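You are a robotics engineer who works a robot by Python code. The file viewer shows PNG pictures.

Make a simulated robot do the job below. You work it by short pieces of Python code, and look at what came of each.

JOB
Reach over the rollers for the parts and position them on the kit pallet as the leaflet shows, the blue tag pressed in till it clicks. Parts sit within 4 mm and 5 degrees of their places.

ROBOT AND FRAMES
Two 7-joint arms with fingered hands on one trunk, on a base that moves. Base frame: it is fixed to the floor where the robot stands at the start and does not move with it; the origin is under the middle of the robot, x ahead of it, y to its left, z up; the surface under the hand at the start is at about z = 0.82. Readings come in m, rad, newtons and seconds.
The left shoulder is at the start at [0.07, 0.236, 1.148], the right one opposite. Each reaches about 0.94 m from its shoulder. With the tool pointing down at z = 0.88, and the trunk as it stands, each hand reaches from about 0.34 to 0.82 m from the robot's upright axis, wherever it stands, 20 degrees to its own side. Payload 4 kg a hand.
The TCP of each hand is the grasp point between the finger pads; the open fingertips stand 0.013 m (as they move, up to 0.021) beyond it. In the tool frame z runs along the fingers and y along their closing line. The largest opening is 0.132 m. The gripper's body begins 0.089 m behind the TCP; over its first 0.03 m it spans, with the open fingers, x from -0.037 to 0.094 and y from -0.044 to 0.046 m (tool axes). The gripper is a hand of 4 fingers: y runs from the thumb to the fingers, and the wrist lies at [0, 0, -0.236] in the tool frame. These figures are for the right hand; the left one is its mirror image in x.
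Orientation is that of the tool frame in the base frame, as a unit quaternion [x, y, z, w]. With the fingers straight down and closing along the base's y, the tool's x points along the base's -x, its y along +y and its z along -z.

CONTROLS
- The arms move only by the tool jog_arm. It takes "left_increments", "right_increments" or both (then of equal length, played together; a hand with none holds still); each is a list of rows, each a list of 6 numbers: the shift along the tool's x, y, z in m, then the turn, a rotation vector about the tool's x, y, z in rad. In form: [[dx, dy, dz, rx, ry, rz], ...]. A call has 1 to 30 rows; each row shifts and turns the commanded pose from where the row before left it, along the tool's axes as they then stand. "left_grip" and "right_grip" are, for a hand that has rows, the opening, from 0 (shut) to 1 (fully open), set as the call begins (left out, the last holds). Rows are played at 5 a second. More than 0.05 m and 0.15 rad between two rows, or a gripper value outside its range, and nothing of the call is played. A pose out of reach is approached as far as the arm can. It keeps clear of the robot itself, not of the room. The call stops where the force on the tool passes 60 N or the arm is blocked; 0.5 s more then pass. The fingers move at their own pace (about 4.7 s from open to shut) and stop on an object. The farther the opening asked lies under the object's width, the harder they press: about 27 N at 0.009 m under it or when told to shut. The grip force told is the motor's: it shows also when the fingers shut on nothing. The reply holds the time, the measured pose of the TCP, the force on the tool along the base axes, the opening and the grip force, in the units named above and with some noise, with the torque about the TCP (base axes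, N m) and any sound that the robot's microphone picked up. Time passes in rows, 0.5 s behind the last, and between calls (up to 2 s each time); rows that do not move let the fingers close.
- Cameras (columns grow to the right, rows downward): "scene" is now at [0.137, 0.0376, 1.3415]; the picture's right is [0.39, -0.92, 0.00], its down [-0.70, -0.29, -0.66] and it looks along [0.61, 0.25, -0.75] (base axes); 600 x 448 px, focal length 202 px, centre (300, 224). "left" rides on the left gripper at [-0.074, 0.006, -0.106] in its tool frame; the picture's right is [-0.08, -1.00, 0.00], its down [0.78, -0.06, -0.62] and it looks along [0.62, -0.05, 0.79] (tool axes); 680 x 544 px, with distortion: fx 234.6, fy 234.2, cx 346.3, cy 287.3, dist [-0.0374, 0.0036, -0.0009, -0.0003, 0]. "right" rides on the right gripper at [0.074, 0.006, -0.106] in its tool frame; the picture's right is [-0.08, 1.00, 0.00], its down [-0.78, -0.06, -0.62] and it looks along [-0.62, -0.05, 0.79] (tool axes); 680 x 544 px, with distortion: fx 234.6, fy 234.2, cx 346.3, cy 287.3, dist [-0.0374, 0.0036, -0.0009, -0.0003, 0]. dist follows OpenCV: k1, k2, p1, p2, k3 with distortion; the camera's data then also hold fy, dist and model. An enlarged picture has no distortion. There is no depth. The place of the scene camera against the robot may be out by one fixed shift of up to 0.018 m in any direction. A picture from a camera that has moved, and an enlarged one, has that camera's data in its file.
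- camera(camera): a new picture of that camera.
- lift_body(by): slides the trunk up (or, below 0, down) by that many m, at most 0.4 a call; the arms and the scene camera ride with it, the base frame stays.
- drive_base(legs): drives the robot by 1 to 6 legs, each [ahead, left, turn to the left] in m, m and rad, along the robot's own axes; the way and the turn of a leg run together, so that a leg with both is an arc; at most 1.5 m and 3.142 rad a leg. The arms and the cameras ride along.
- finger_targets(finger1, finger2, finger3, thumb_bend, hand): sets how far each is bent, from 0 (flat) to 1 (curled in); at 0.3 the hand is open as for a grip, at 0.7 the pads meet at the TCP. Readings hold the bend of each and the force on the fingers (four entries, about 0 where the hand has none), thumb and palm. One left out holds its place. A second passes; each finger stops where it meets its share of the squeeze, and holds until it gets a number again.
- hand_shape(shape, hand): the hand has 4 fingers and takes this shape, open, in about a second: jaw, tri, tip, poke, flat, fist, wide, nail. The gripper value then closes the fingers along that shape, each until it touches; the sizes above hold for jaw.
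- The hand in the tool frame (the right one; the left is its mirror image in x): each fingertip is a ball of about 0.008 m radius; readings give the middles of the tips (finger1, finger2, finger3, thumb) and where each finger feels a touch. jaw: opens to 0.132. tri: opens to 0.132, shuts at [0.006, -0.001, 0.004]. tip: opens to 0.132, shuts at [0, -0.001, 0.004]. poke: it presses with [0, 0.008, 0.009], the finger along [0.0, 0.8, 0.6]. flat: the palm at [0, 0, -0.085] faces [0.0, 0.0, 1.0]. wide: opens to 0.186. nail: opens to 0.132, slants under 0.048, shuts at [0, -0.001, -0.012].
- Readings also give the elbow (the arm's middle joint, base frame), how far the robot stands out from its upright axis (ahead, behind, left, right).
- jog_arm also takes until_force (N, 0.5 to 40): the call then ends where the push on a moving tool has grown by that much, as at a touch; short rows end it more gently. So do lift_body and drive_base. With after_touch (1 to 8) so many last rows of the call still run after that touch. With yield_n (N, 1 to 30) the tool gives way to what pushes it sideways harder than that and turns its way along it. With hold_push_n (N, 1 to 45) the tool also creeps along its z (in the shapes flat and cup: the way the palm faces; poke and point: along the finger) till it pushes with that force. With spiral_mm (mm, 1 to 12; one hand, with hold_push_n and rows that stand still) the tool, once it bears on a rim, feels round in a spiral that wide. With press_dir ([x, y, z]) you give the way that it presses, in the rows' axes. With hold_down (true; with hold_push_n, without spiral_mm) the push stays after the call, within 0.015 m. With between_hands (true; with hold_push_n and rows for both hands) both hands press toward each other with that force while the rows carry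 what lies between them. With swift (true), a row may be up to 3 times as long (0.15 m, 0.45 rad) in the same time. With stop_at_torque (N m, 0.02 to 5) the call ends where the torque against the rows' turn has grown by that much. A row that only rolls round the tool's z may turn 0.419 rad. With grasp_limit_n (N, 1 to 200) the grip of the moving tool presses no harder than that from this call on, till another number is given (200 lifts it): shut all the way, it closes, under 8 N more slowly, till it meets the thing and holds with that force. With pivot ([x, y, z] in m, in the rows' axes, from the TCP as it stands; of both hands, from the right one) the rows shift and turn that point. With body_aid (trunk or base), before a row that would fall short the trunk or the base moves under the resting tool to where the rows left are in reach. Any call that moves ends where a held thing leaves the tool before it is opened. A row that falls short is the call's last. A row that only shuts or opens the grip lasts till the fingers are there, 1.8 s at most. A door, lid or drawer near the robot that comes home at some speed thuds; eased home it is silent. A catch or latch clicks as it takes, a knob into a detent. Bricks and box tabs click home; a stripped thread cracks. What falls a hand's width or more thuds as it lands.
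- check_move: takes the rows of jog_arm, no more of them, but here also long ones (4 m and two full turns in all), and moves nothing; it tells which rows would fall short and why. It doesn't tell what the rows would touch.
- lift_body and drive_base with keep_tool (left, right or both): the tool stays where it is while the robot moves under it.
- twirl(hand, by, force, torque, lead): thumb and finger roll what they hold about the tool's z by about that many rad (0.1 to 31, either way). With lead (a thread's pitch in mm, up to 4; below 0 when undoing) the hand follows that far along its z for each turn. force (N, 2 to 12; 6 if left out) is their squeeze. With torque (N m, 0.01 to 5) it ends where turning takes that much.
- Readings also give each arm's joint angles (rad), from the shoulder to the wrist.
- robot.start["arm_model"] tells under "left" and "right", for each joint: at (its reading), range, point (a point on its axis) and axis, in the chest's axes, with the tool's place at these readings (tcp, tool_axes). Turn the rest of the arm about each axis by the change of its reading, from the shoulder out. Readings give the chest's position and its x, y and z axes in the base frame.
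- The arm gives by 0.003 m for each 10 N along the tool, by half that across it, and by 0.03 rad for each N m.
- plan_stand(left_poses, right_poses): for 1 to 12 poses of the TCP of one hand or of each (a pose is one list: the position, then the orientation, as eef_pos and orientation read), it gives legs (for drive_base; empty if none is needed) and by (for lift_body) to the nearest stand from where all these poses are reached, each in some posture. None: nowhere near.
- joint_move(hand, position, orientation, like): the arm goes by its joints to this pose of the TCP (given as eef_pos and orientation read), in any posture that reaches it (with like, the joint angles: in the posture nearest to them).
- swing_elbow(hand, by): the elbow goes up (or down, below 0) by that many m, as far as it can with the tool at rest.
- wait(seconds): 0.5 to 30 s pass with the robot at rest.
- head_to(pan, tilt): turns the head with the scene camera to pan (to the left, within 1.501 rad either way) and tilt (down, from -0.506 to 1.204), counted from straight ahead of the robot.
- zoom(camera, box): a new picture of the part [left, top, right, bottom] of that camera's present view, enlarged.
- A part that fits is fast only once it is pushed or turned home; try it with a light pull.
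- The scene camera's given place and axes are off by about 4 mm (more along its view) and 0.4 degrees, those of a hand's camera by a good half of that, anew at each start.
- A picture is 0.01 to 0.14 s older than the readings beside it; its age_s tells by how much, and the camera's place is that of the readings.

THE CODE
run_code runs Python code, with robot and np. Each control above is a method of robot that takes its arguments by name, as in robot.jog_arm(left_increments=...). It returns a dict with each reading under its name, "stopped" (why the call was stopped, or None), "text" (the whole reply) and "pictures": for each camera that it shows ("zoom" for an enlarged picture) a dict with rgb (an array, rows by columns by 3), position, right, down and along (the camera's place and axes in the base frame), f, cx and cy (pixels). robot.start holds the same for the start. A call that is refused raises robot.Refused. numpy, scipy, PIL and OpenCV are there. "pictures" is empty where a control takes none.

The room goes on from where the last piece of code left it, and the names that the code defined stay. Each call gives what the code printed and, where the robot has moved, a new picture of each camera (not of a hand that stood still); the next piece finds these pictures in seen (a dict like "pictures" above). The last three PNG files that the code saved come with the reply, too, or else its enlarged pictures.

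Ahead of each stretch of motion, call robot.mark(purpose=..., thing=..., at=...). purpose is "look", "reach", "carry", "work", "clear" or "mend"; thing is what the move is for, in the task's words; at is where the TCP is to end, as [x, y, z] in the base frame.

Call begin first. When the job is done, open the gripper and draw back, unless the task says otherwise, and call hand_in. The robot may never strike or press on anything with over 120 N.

Request:
begin()

```text
The code runs in /workdir/runs/start0.
time: 0.0
left_eef_pos: [0.3236, 0.4565, 1.0863]
left_orientation: [-0.001, 1.0, -0.001, 0.001]
left_ft_force: [-0.6, -0.1, 0.2]
left_wrist_torque: [-0.02, 0.01, 0.03]
left_gripper_width: 0.1319
left_gripper_force: 0.0
left_shape: jaw
left_bend: [0.3, 0.3, 0.3, 0.3]
left_finger forces: [0.0, 0.0, 0.0, 0.0, 0.0, 0.0]
left_fingertips: [[-0.0226, 0.0749, 0.0052], [0.0006, 0.0738, 0.0058], [0.0233, 0.0735, 0.0049], [0.0007, -0.0757, 0.0037]]
left_joint angles: [0.309, 2.501, -0.159, 2.147, -1.194, 0.855, -2.621]
left_elbow: [0.0175, 0.4475, 1.4178]
right_eef_pos: [0.5105, 0.0877, 1.1245]
right_orientation: [0.0, 1.0, -0.001, -0.001]
right_ft_force: [-1.2, -0.3, -0.4]
right_wrist_torque: [-0.02, 0.0, -0.03]
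right_gripper_width: 0.1319
right_gripper_force: 0.1
right_shape: jaw
right_bend: [0.3, 0.3, 0.3, 0.3]
right_finger forces: [0.0, 0.0, 0.0, 0.0, 0.1, 0.1]
right_fingertips: [[0.0224, 0.0741, 0.005], [0.0006, 0.0745, 0.0047], [-0.0232, 0.0743, 0.0053], [-0.0002, -0.0749, 0.0039]]
right_joint angles: [2.431, -0.23, -2.033, 1.091, -1.461, 1.035, 1.171]
right_elbow: [0.2946, -0.1292, 1.3897]
trunk travel left (down, up): [-0.627, 0.313]
robot x, y, heading: [0.0043, 0.0039, 0.005]
stands out: [0.562, 0.288, 0.54, 0.303]
chest position: [0.0023, 0.0023, 1.148]
chest axes: [[1.0, 0.0, -0.0024], [0.0, 1.0, -0.002], [0.0024, 0.002, 1.0]]
head pan, tilt: [0.394, 0.852]
at 0 s; pictures: scene, right, left
```

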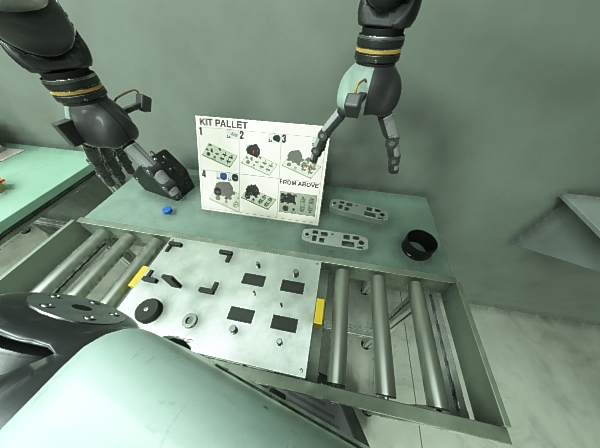

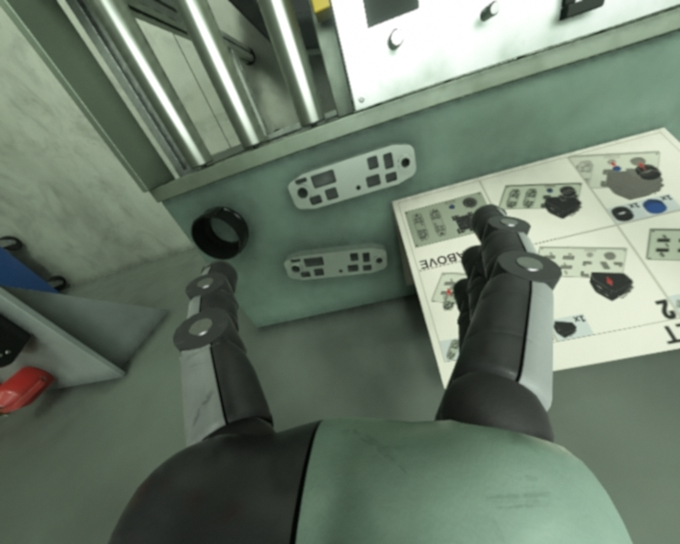

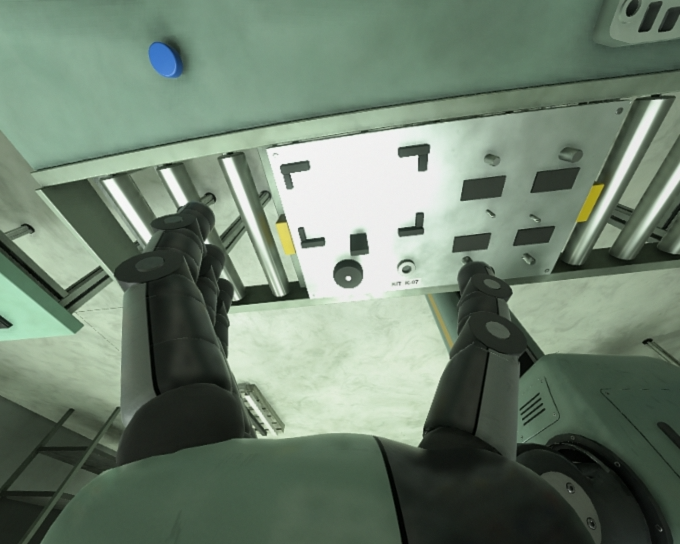

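```python
from PIL import Image
import os
print(robot.start.keys())
def save(p,n):
    Image.fromarray(np.asarray(p['rgb']).astype(np.uint8)).save(n)
Z={}
def zoom(cam,box,n):
    r=robot.zoom(camera=cam,box=box)
    p=r['pictures']['zoom']; Z[n]=p; save(p,n+'.png'); return p
p=zoom('scene',[190,110,335,230],'leaf')
print({k:v for k,v in p.items() if k!='rgb'},p['rgb'].shape)
p=zoom('scene',[120,220,340,390],'pallet')
p=zoom('scene',[290,180,450,280],'parts')
for c in robot.start['pictures']:
    print(c,{k:v for k,v in robot.start['pictures'][c].items() if k!='rgb'})
print(robot.start['arm_model'])
```

```text
dict_keys(['stopped', 'text', 'time', 'left_eef_pos', 'left_orientation', 'left_ft_force', 'left_wrist_torque', 'left_gripper_width', 'left_gripper_force', 'left_shape', 'left_bend', 'left_finger forces', 'left_fingertips', 'left_joint angles', 'left_elbow', 'right_eef_pos', 'right_orientation', 'right_ft_force', 'right_wrist_torque', 'right_gripper_width', 'right_gripper_force', 'right_shape', 'right_bend', 'right_finger forces', 'right_fingertips', 'right_joint angles', 'right_elbow', 'trunk travel left (down, up)', 'robot x, y, heading', 'stands out', 'chest position', 'chest axes', 'head pan, tilt', 'pictures', 'arm_model'])
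{'position': array([0.137 , 0.0376, 1.3415]), 'right': array([ 3.851e-01, -9.229e-01,  9.000e-04]), 'down': array([-0.6959, -0.291 , -0.6566]), 'along': array([ 0.6062,  0.2522, -0.7543]), 'f': 755.4, 'cx': 440.0, 'cy': 425.6, 'age_s': 0.019} (448, 600, 3)
scene {'position': array([0.137 , 0.0376, 1.3415]), 'right': array([ 3.851e-01, -9.229e-01,  9.000e-04]), 'down': array([-0.6959, -0.291 , -0.6566]), 'along': array([ 0.6062,  0.2522, -0.7543]), 'f': 202.3, 'cx': 300.0, 'cy': 224.0, 'age_s': 0.019}
right {'position': array([0.4353, 0.0939, 1.2295]), 'right': array([ 0.0763,  0.9971, -0.0011]), 'down': array([ 0.7853, -0.0594,  0.6162]), 'along': array([ 0.6143, -0.0478, -0.7876]), 'f': 234.6, 'cx': 346.3, 'cy': 287.3, 'fy': 234.2, 'dist': array([-0.0374,  0.0036, -0.0009, -0.0003,  0.    ]), 'model': 'radial', 'age_s': 0.023}
left {'position': array([0.3973, 0.4618, 1.1924]), 'right': array([ 0.0788, -0.9969,  0.0028]), 'down': array([-0.7844, -0.0602,  0.6174]), 'along': array([-0.6152, -0.0509, -0.7866]), 'f': 234.6, 'cx': 346.3, 'cy': 287.3, 'fy': 234.2, 'dist': array([-0.0374,  0.0036, -0.0009, -0.0003,  0.    ]), 'model': 'radial', 'age_s': 0.02}
{'left': {'at': [0.30857, 2.50141, -0.1583, 2.14641, -1.19398, 0.85539, -2.62201], 'range': [[-1.15192, 2.96706], [-0.40143, 2.56563], [-2.56563, 2.56563], [0.03491, 2.51327], [-1.46608, 1.46608], [-2.00713, 2.00713], [-3.00197, 3.00197]], 'point': [[0.0672, 0.1599, 0.0008], [0.0672, 0.2332, 0.0009], [0.0417, 0.2953, 0.0806], [0.0124, 0.4441, 0.2732], [0.2877, 0.4007, 0.2304], [0.3172, 0.4523, 0.1791], [0.3174, 0.4524, 0.1241]], 'axis': [[0.0, -1.0, -0.002], [0.952, -0.0006, 0.3059], [0.2454, -0.5957, -0.7648], [0.0303, 0.7932, -0.6082], [-0.3216, -0.5684, -0.7573], [-0.8688, 0.4952, -0.0026], [-0.0041, -0.002, 1.0]], 'slides':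 [False, False, False, False, False, False, False], 'tcp': [0.3182, 0.4527, -0.0572], 'tool_axes': [[-1.0, -0.0015, -0.0041], [-0.0015, 1.0, 0.002], [0.0041, 0.002, -1.0]]}, 'right': {'at': [2.43194, -0.23038, -2.03296, 1.09135, -1.46102, 1.03568, 1.17059], 'range': [[-1.15192, 2.96706], [-0.40143, 2.56563], [-2.56563, 2.56563], [0.03491, 2.51327], [-1.46608, 1.46608], [-2.00713, 2.00713], [-3.00197, 3.00197]], 'point': [[0.0672, -0.1646, 0.0001], [0.0672, -0.2378, 0.0], [0.1332, -0.2142, 0.0771], [0.2935, -0.1316, 0.2433], [0.4411, 0.1082, 0.2558], [0.5034, 0.082, 0.2159], [0.5036, 0.0822, 0.1609]], 'axis': [[0.0, -1.0, -0.002], [0.7601, 0.0013, -0.6498], [0.6326, 0.2269, 0.7405], [-0.7466, 0.4331, 0.5051], [0.4662, -0.2011, 0.8615], [0.3899, 0.9208, 0.0039], [0.0038, 0.0026, -1.0]], 'slides': [False, False, False, False, False, False, False], 'tcp': [0.5043, 0.0826, -0.0204], 'tool_axes': [[-1.0, 0.0004, -0.0038], [0.0004, 1.0, 0.0026], [0.0038, 0.0026, -1.0]]}}
at 0 s; pictures: leaf.png, pallet.png, parts.png
```

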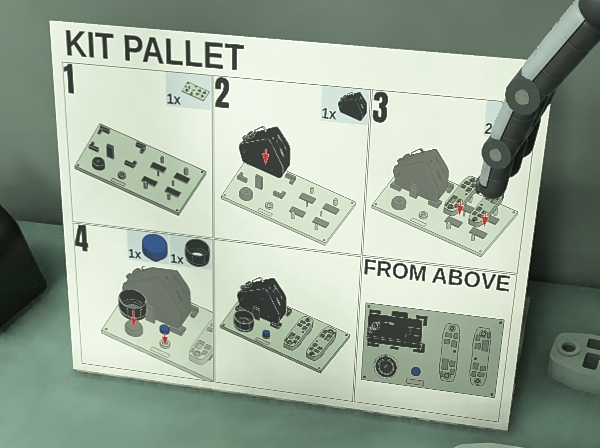

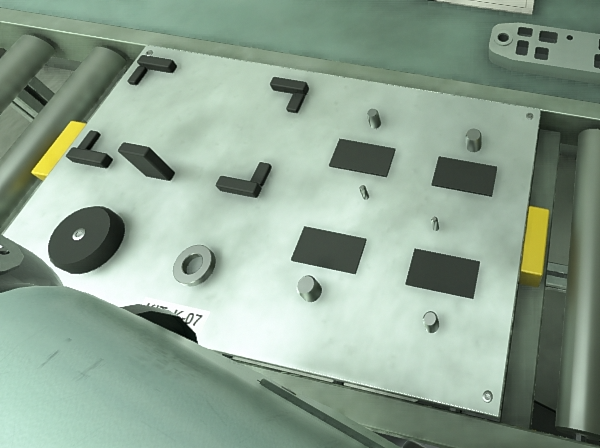

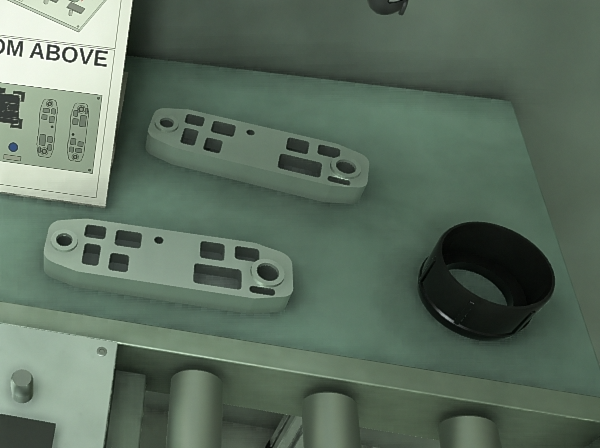

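```python
def zoomup(cam,box,n,s=2):
    p=zoom(cam,box,n)
    im=Image.fromarray(p['rgb']); im.resize((im.width*s,im.height*s),Image.LANCZOS).save(n+'.png'); return p
zoomup('scene',[272,180,328,222],'above')
zoomup('scene',[235,125,291,175],'step2')
zoomup('scene',[125,140,205,220],'housing')
```

```text
at 0 s; pictures: above.png, step2.png, housing.png
```

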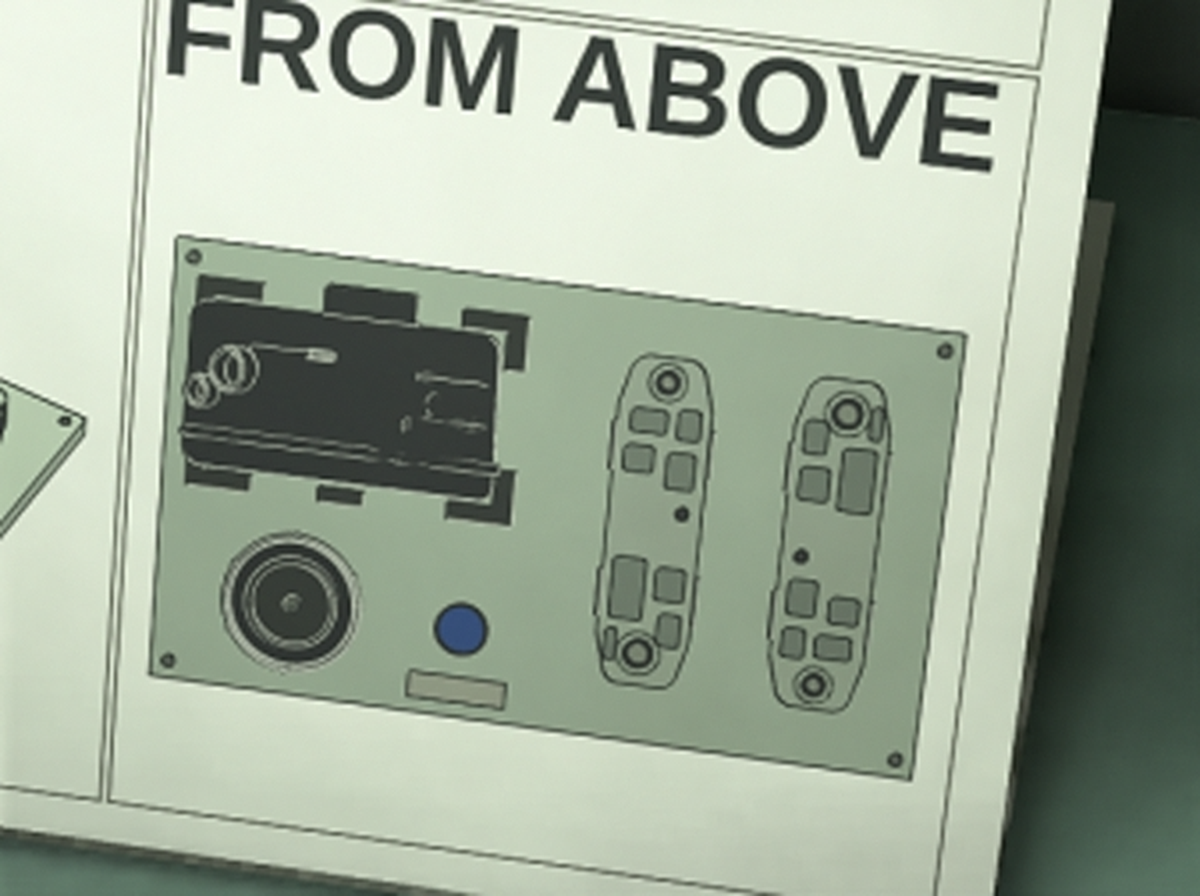

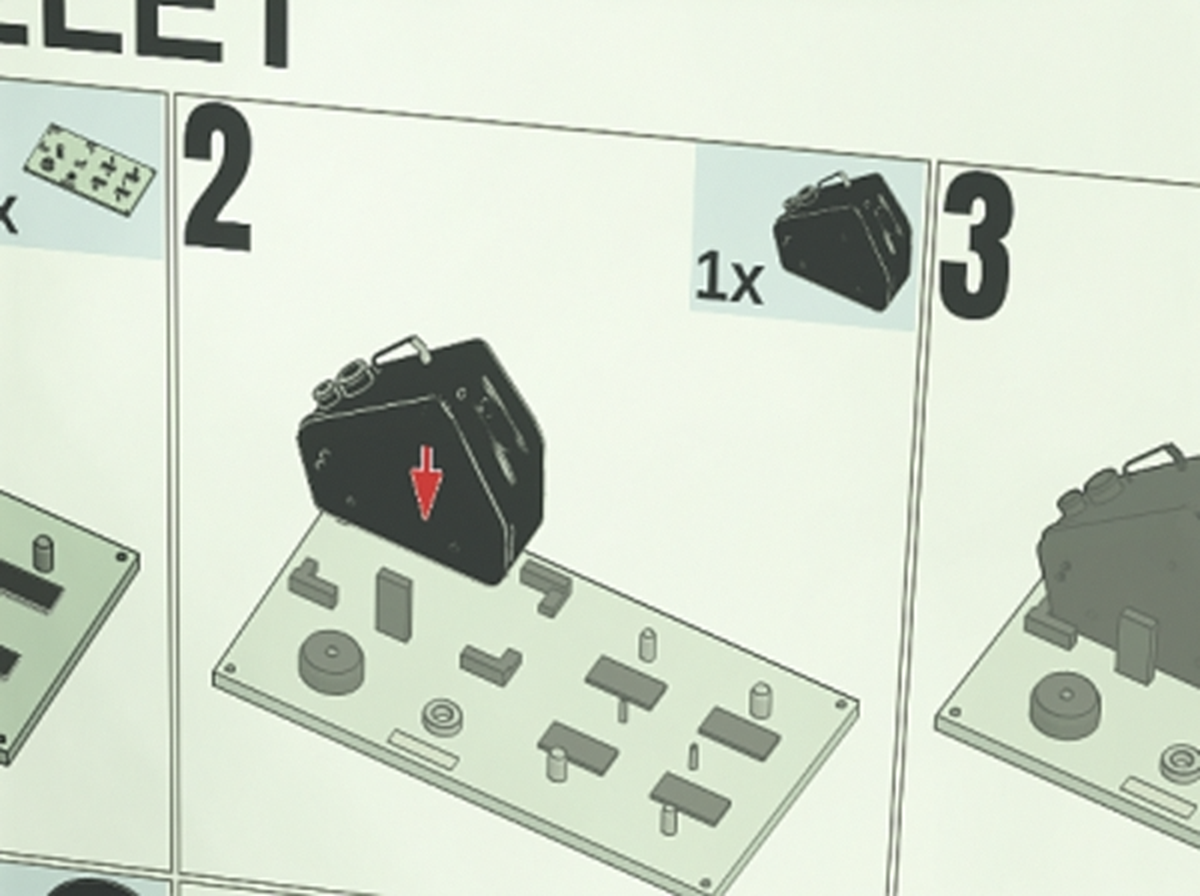

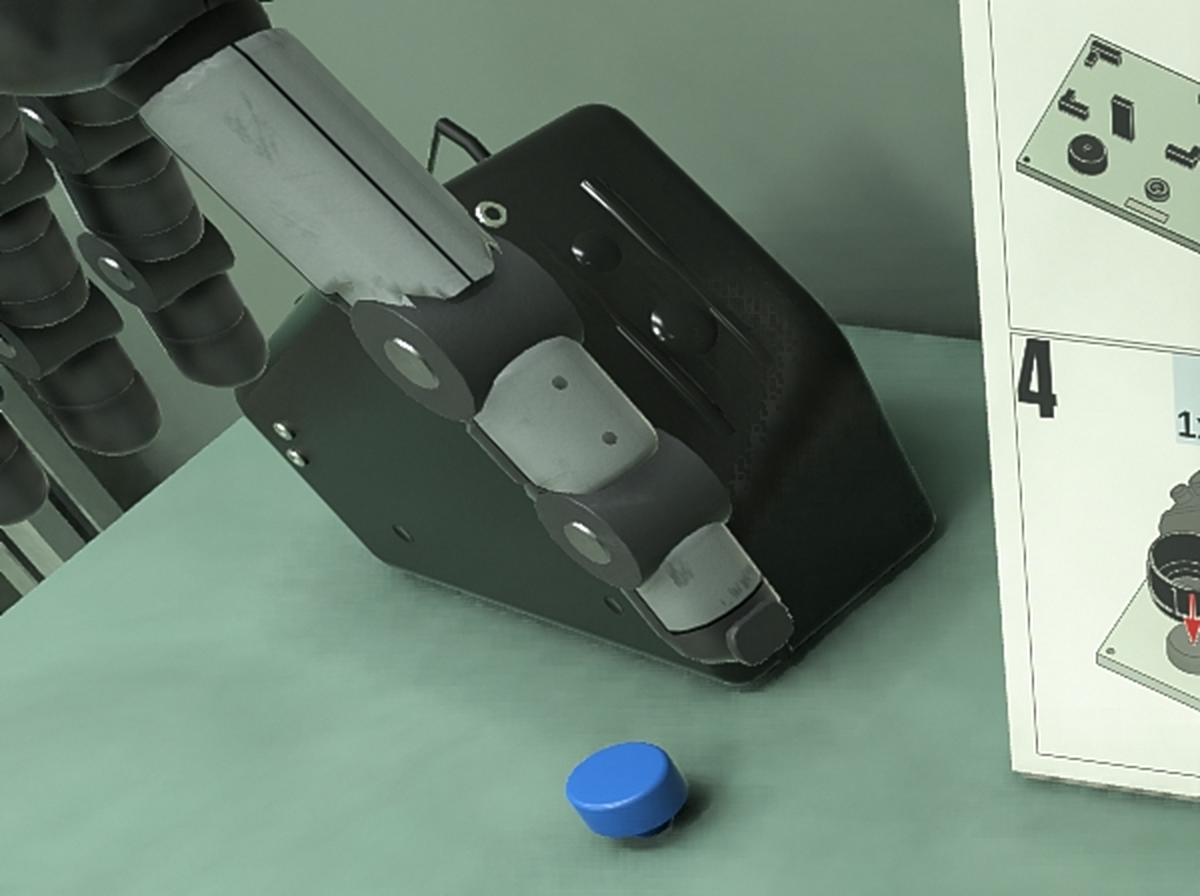

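```python
zoomup('scene',[196,166,246,216],'step4')
zoomup('scene',[236,172,286,218],'final')
zoomup('scene',[276,130,326,182],'step3')
```

```text
at 0 s; pictures: step4.png, final.png, step3.png
```

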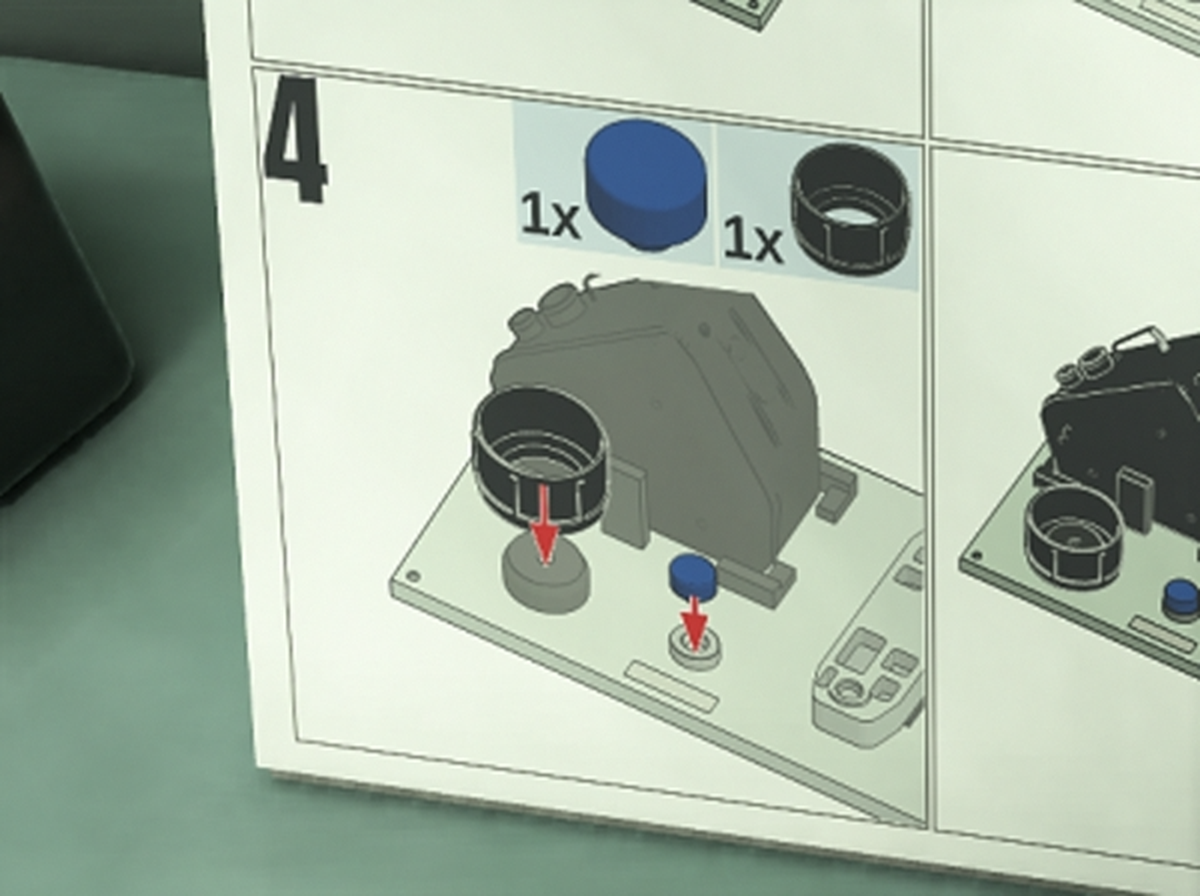

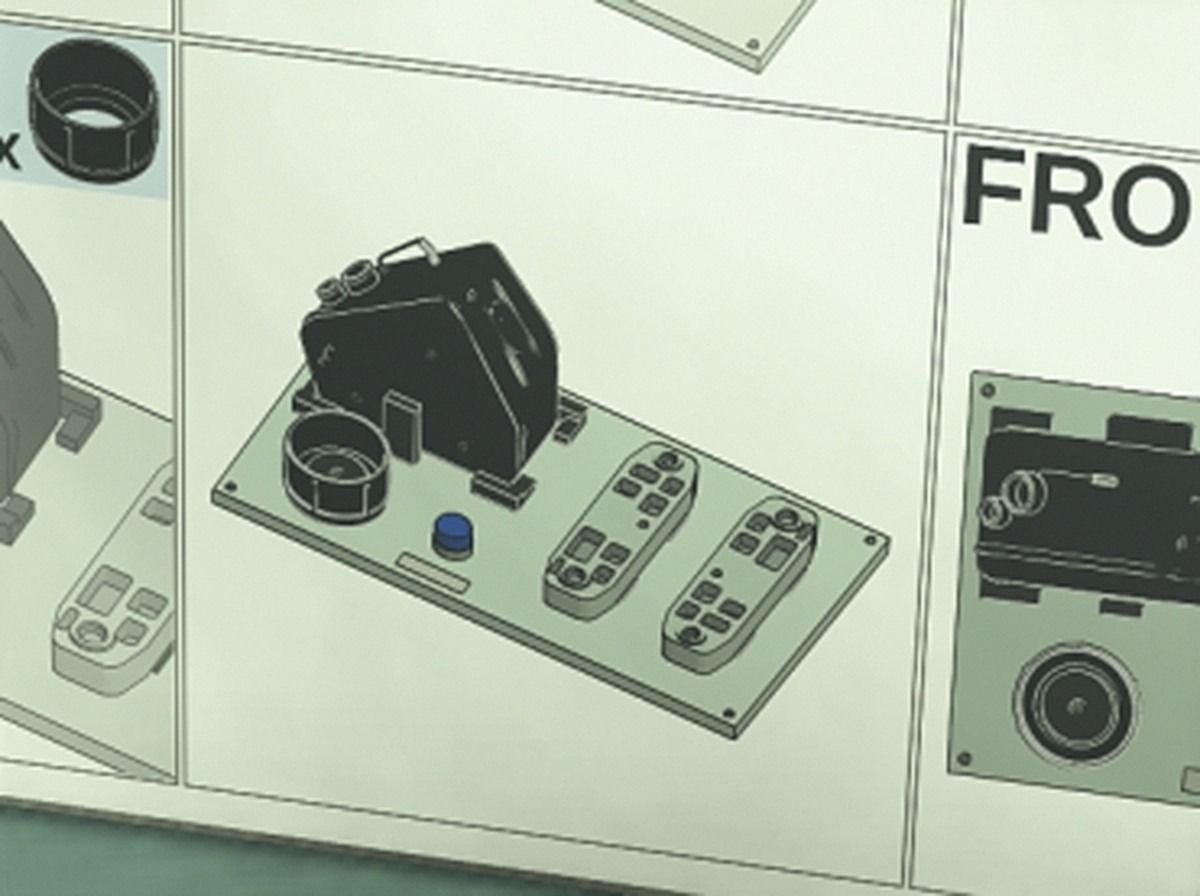

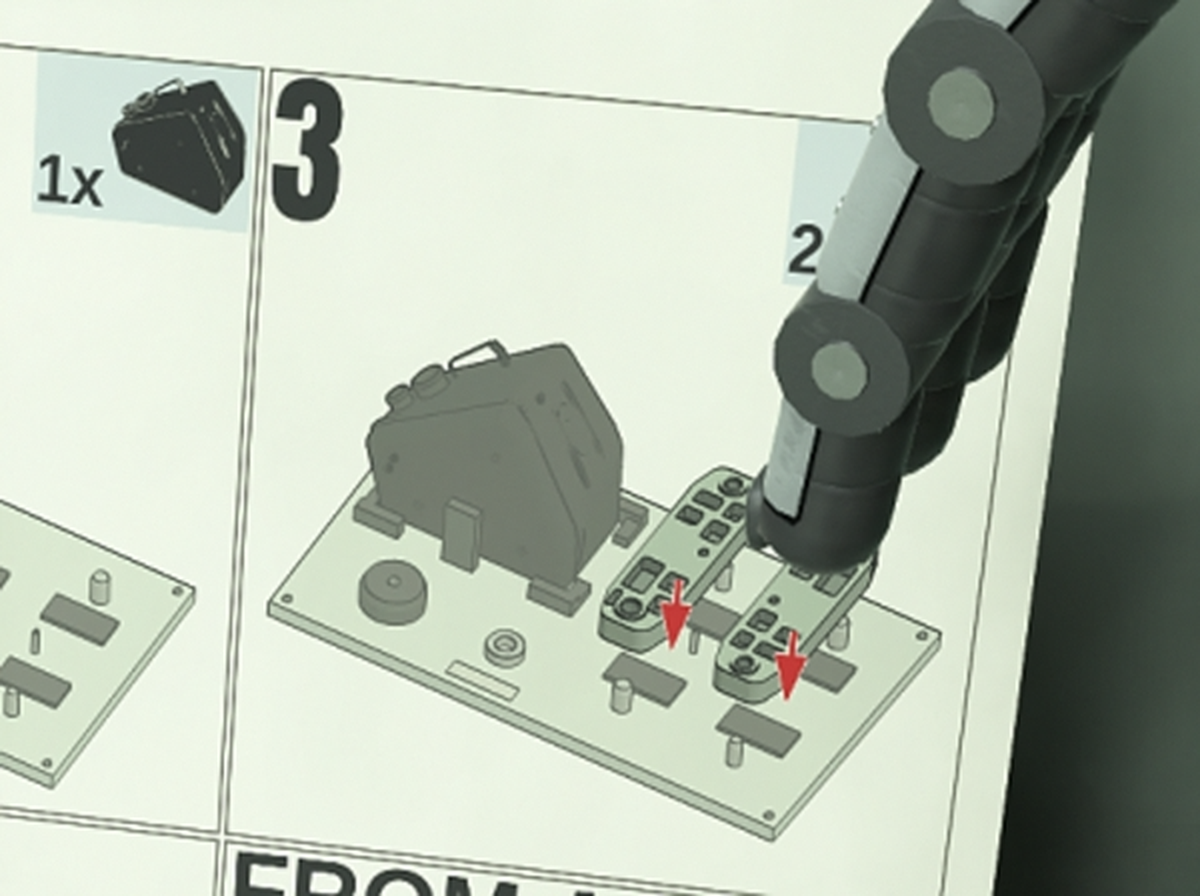

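```python
zoomup('left',[260,120,460,300],'Lpal1')
zoomup('left',[430,90,640,290],'Lpal2')
zoomup('left',[110,15,220,105],'Ltag')
```

```text
at 0 s; pictures: Lpal1.png, Lpal2.png, Ltag.png
```

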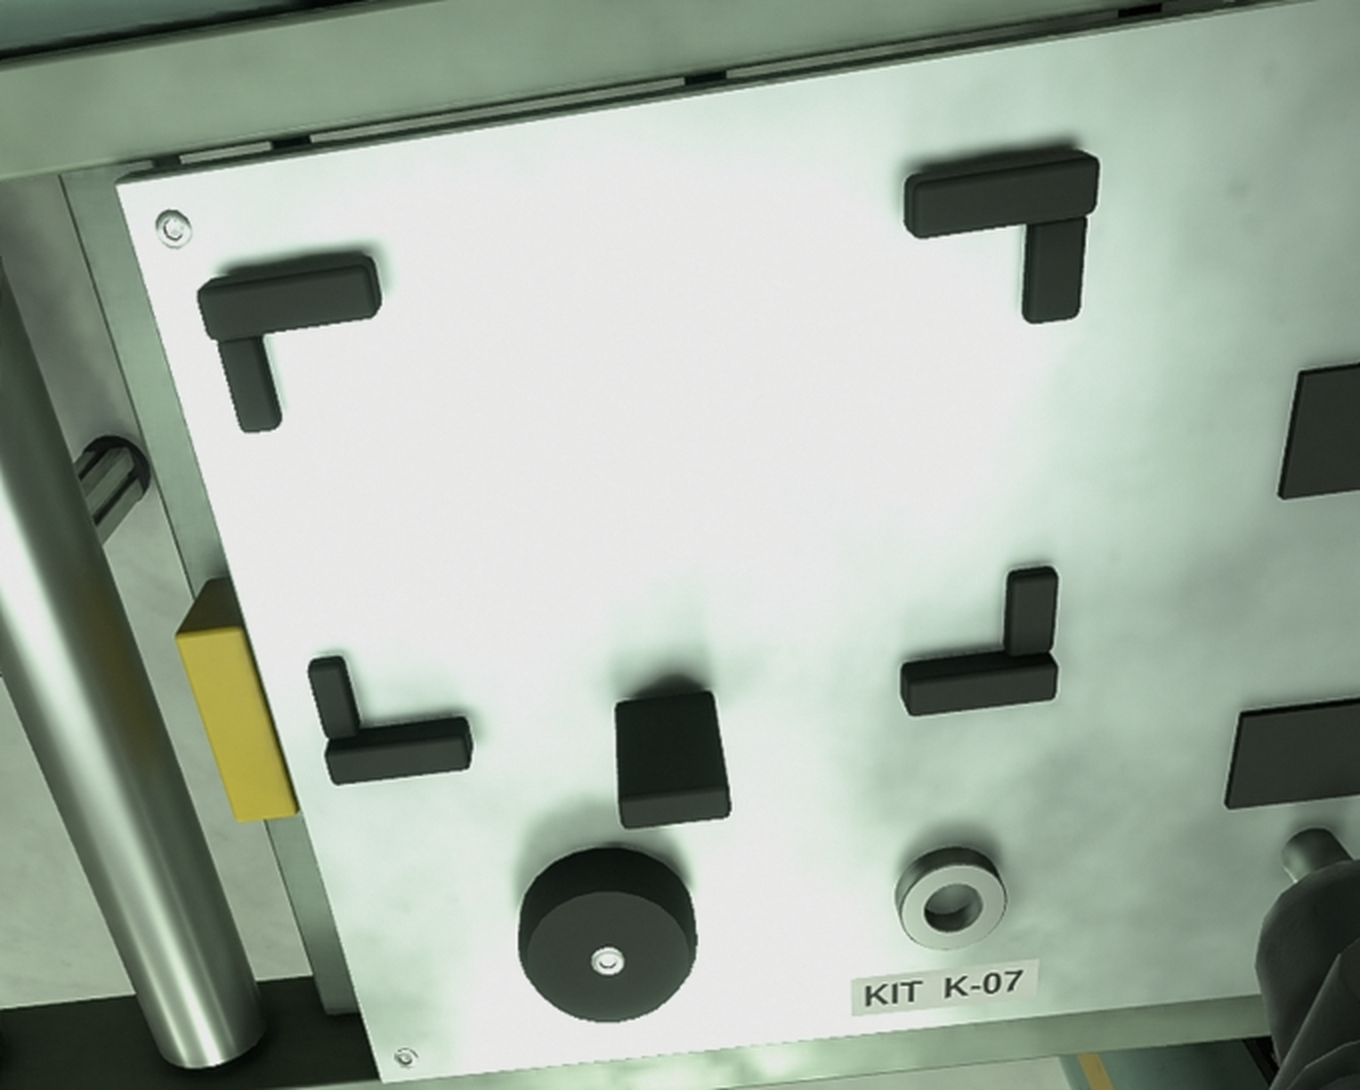

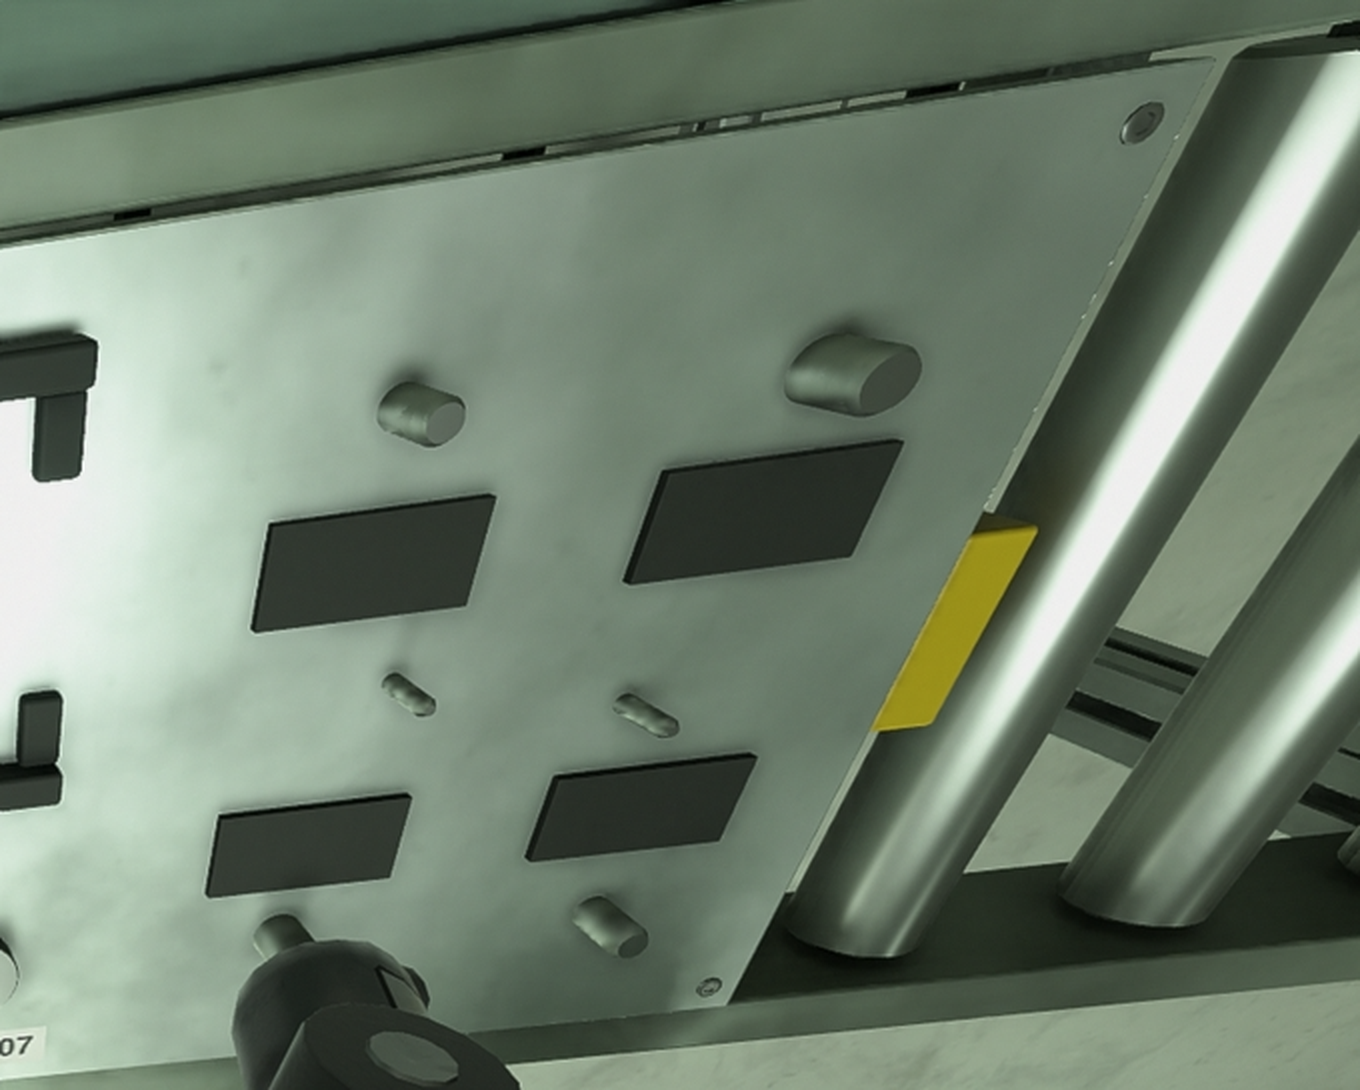

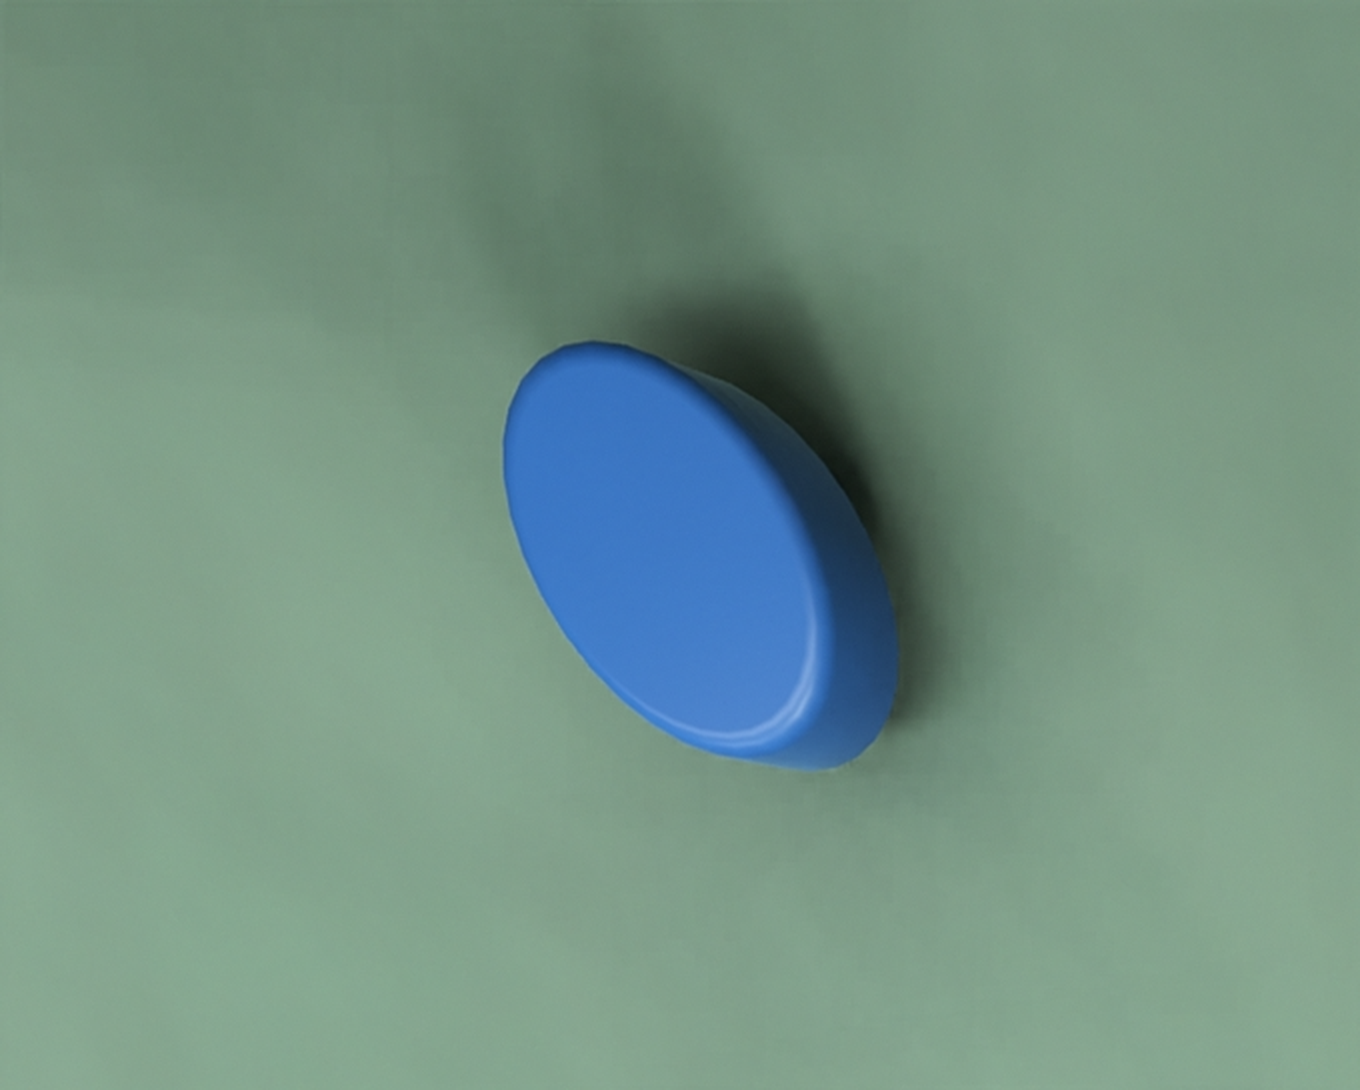

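```python
zoomup('right',[270,130,430,290],'Rplates')
zoomup('right',[165,185,280,280],'Rring')
zoomup('right',[395,170,535,290],'Rleaf')
```

```text
at 0 s; pictures: Rplates.png, Rring.png, Rleaf.png
```

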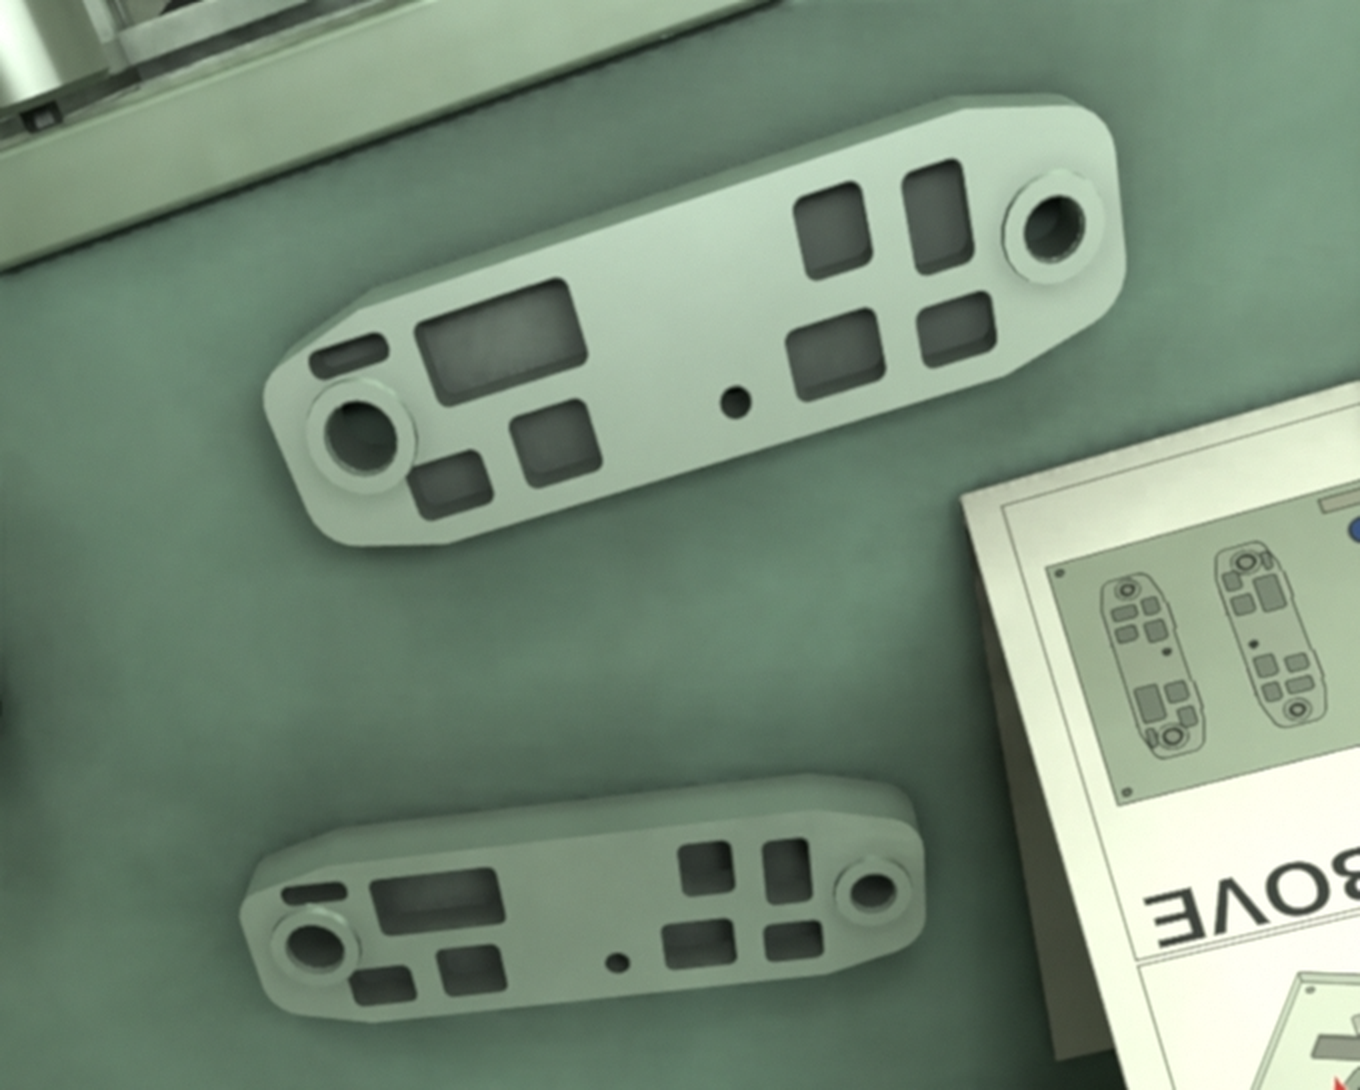

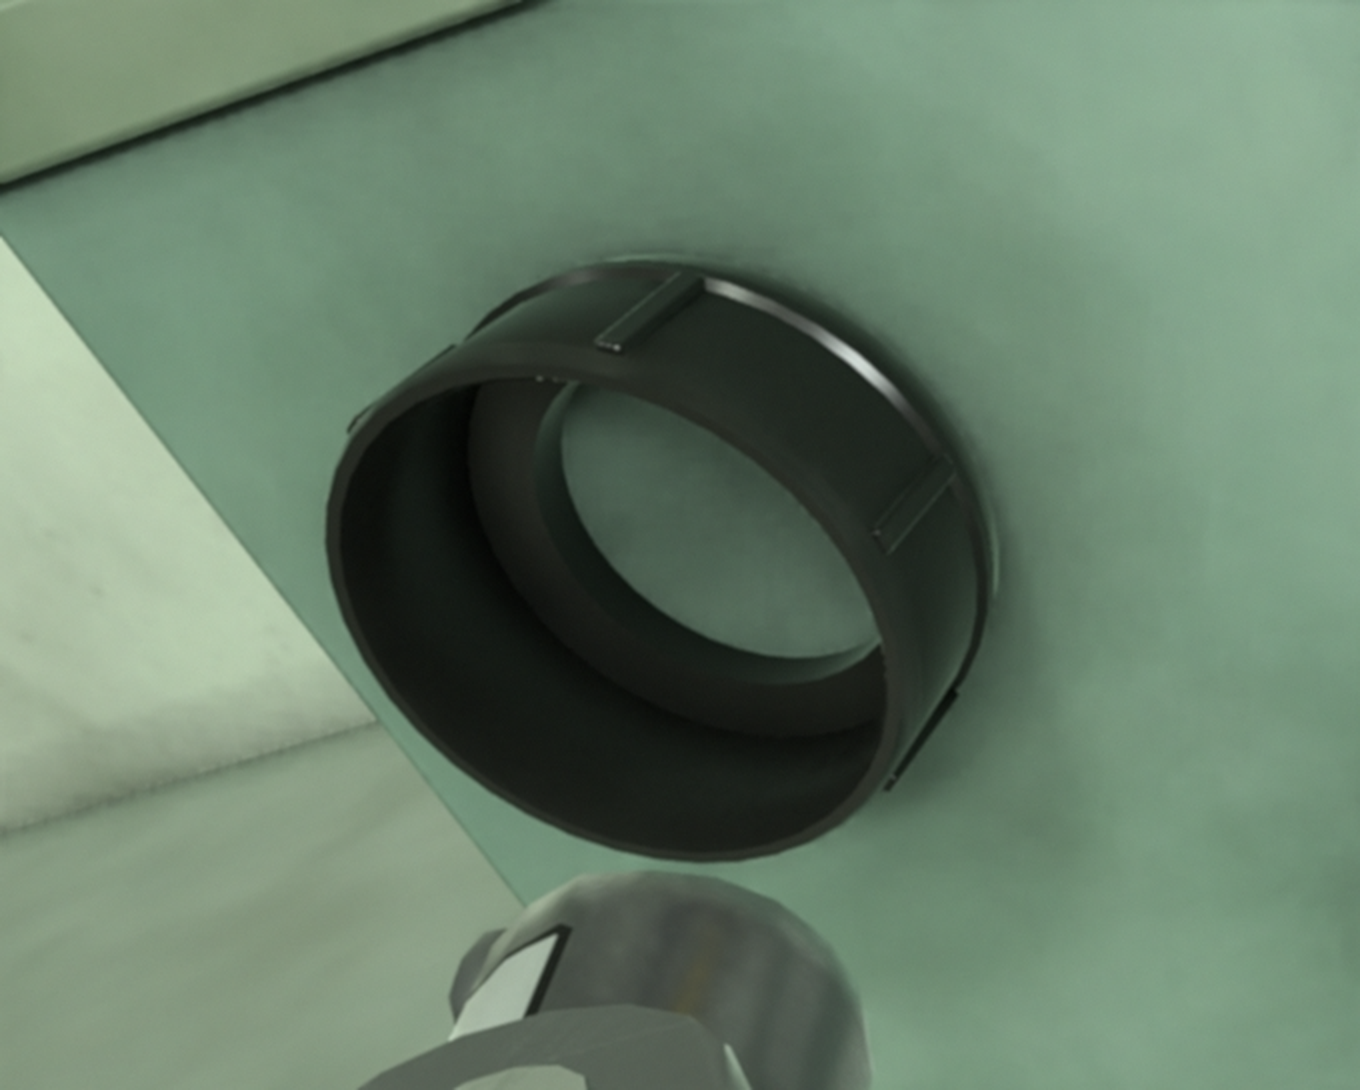

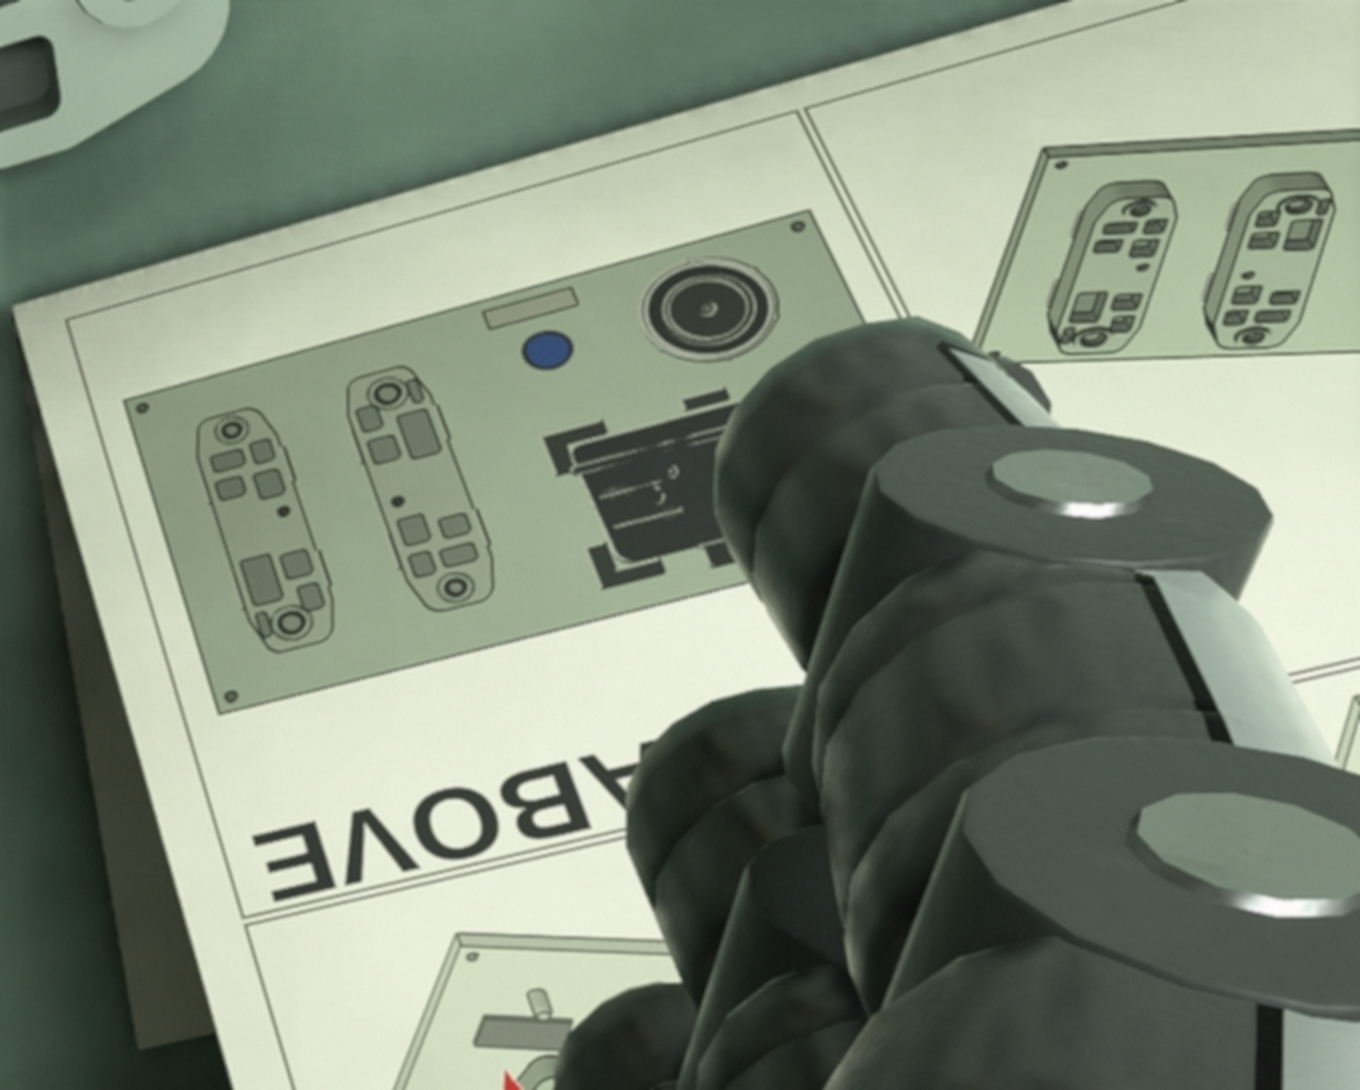

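```python
import cv2
from scipy.spatial.transform import Rotation as R, Slerp
from scipy.optimize import least_squares
np.set_printoptions(precision=4,suppress=True,linewidth=160)
def ray(p,u,v,s=2):
    u=u/s; v=v/s
    fy=p.get('fy',p['f'])
    x=(u-p['cx'])/p['f']; y=(v-p['cy'])/fy
    if p.get('dist') is not None:
        K=np.array([[p['f'],0,p['cx']],[0,fy,p['cy']],[0,0,1.]])
        x,y=cv2.undistortPoints(np.array([[[u,v]]],float),K,np.array(p['dist'],float))[0,0]
    d=x*np.array(p['right'])+y*np.array(p['down'])+np.array(p['along'])
    return np.array(p['position'],float),d/np.linalg.norm(d)
def onz(p,u,v,z,s=2):
    o,d=ray(p,u,v,s); return o+d*(z-o[2])/d[2]
def proj(p,X,s=2):
    X=np.atleast_2d(X)-np.array(p['position'])
    z=X@np.array(p['along']); x=X@np.array(p['right'])/z; y=X@np.array(p['down'])/z
    if p.get('dist') is not None:
        k1,k2,p1,p2,k3=p['dist']; r2=x*x+y*y; c=1+k1*r2+k2*r2**2+k3*r2**3
        x,y=x*c+2*p1*x*y+p2*(r2+2*x*x), y*c+p1*(r2+2*y*y)+2*p2*x*y
    return np.c_[x*p['f']+p['cx'],y*p.get('fy',p['f'])+p['cy']]*s
def tri(*rays):
    A=np.zeros((3,3));b=np.zeros(3)
    for o,d in rays:
        M=np.eye(3)-np.outer(d,d);A+=M;b+=M@o
    X=np.linalg.solve(A,b)
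    return X,[round(float(np.linalg.norm(np.cross(X-o,d))),4) for o,d in rays]
zoomup('scene',[220,250,330,332],'Spal2')
zoomup('scene',[125,230,245,335],'Spal1')
zoomup('right',[340,0,620,115],'Rpal')
print({k:v for k,v in Z['Rpal'].items() if k!='rgb'})
```

```text
{'position': array([0.4353, 0.0939, 1.2295]), 'right': array([ 0.0763,  0.9971, -0.0011]), 'down': array([ 0.7853, -0.0594,  0.6162]), 'along': array([ 0.6143, -0.0478, -0.7876]), 'f': 522.1, 'cx': 14.4, 'cy': 705.4, 'age_s': 0.023}
at 0 s; pictures: Spal2.png, Spal1.png, Rpal.png
```

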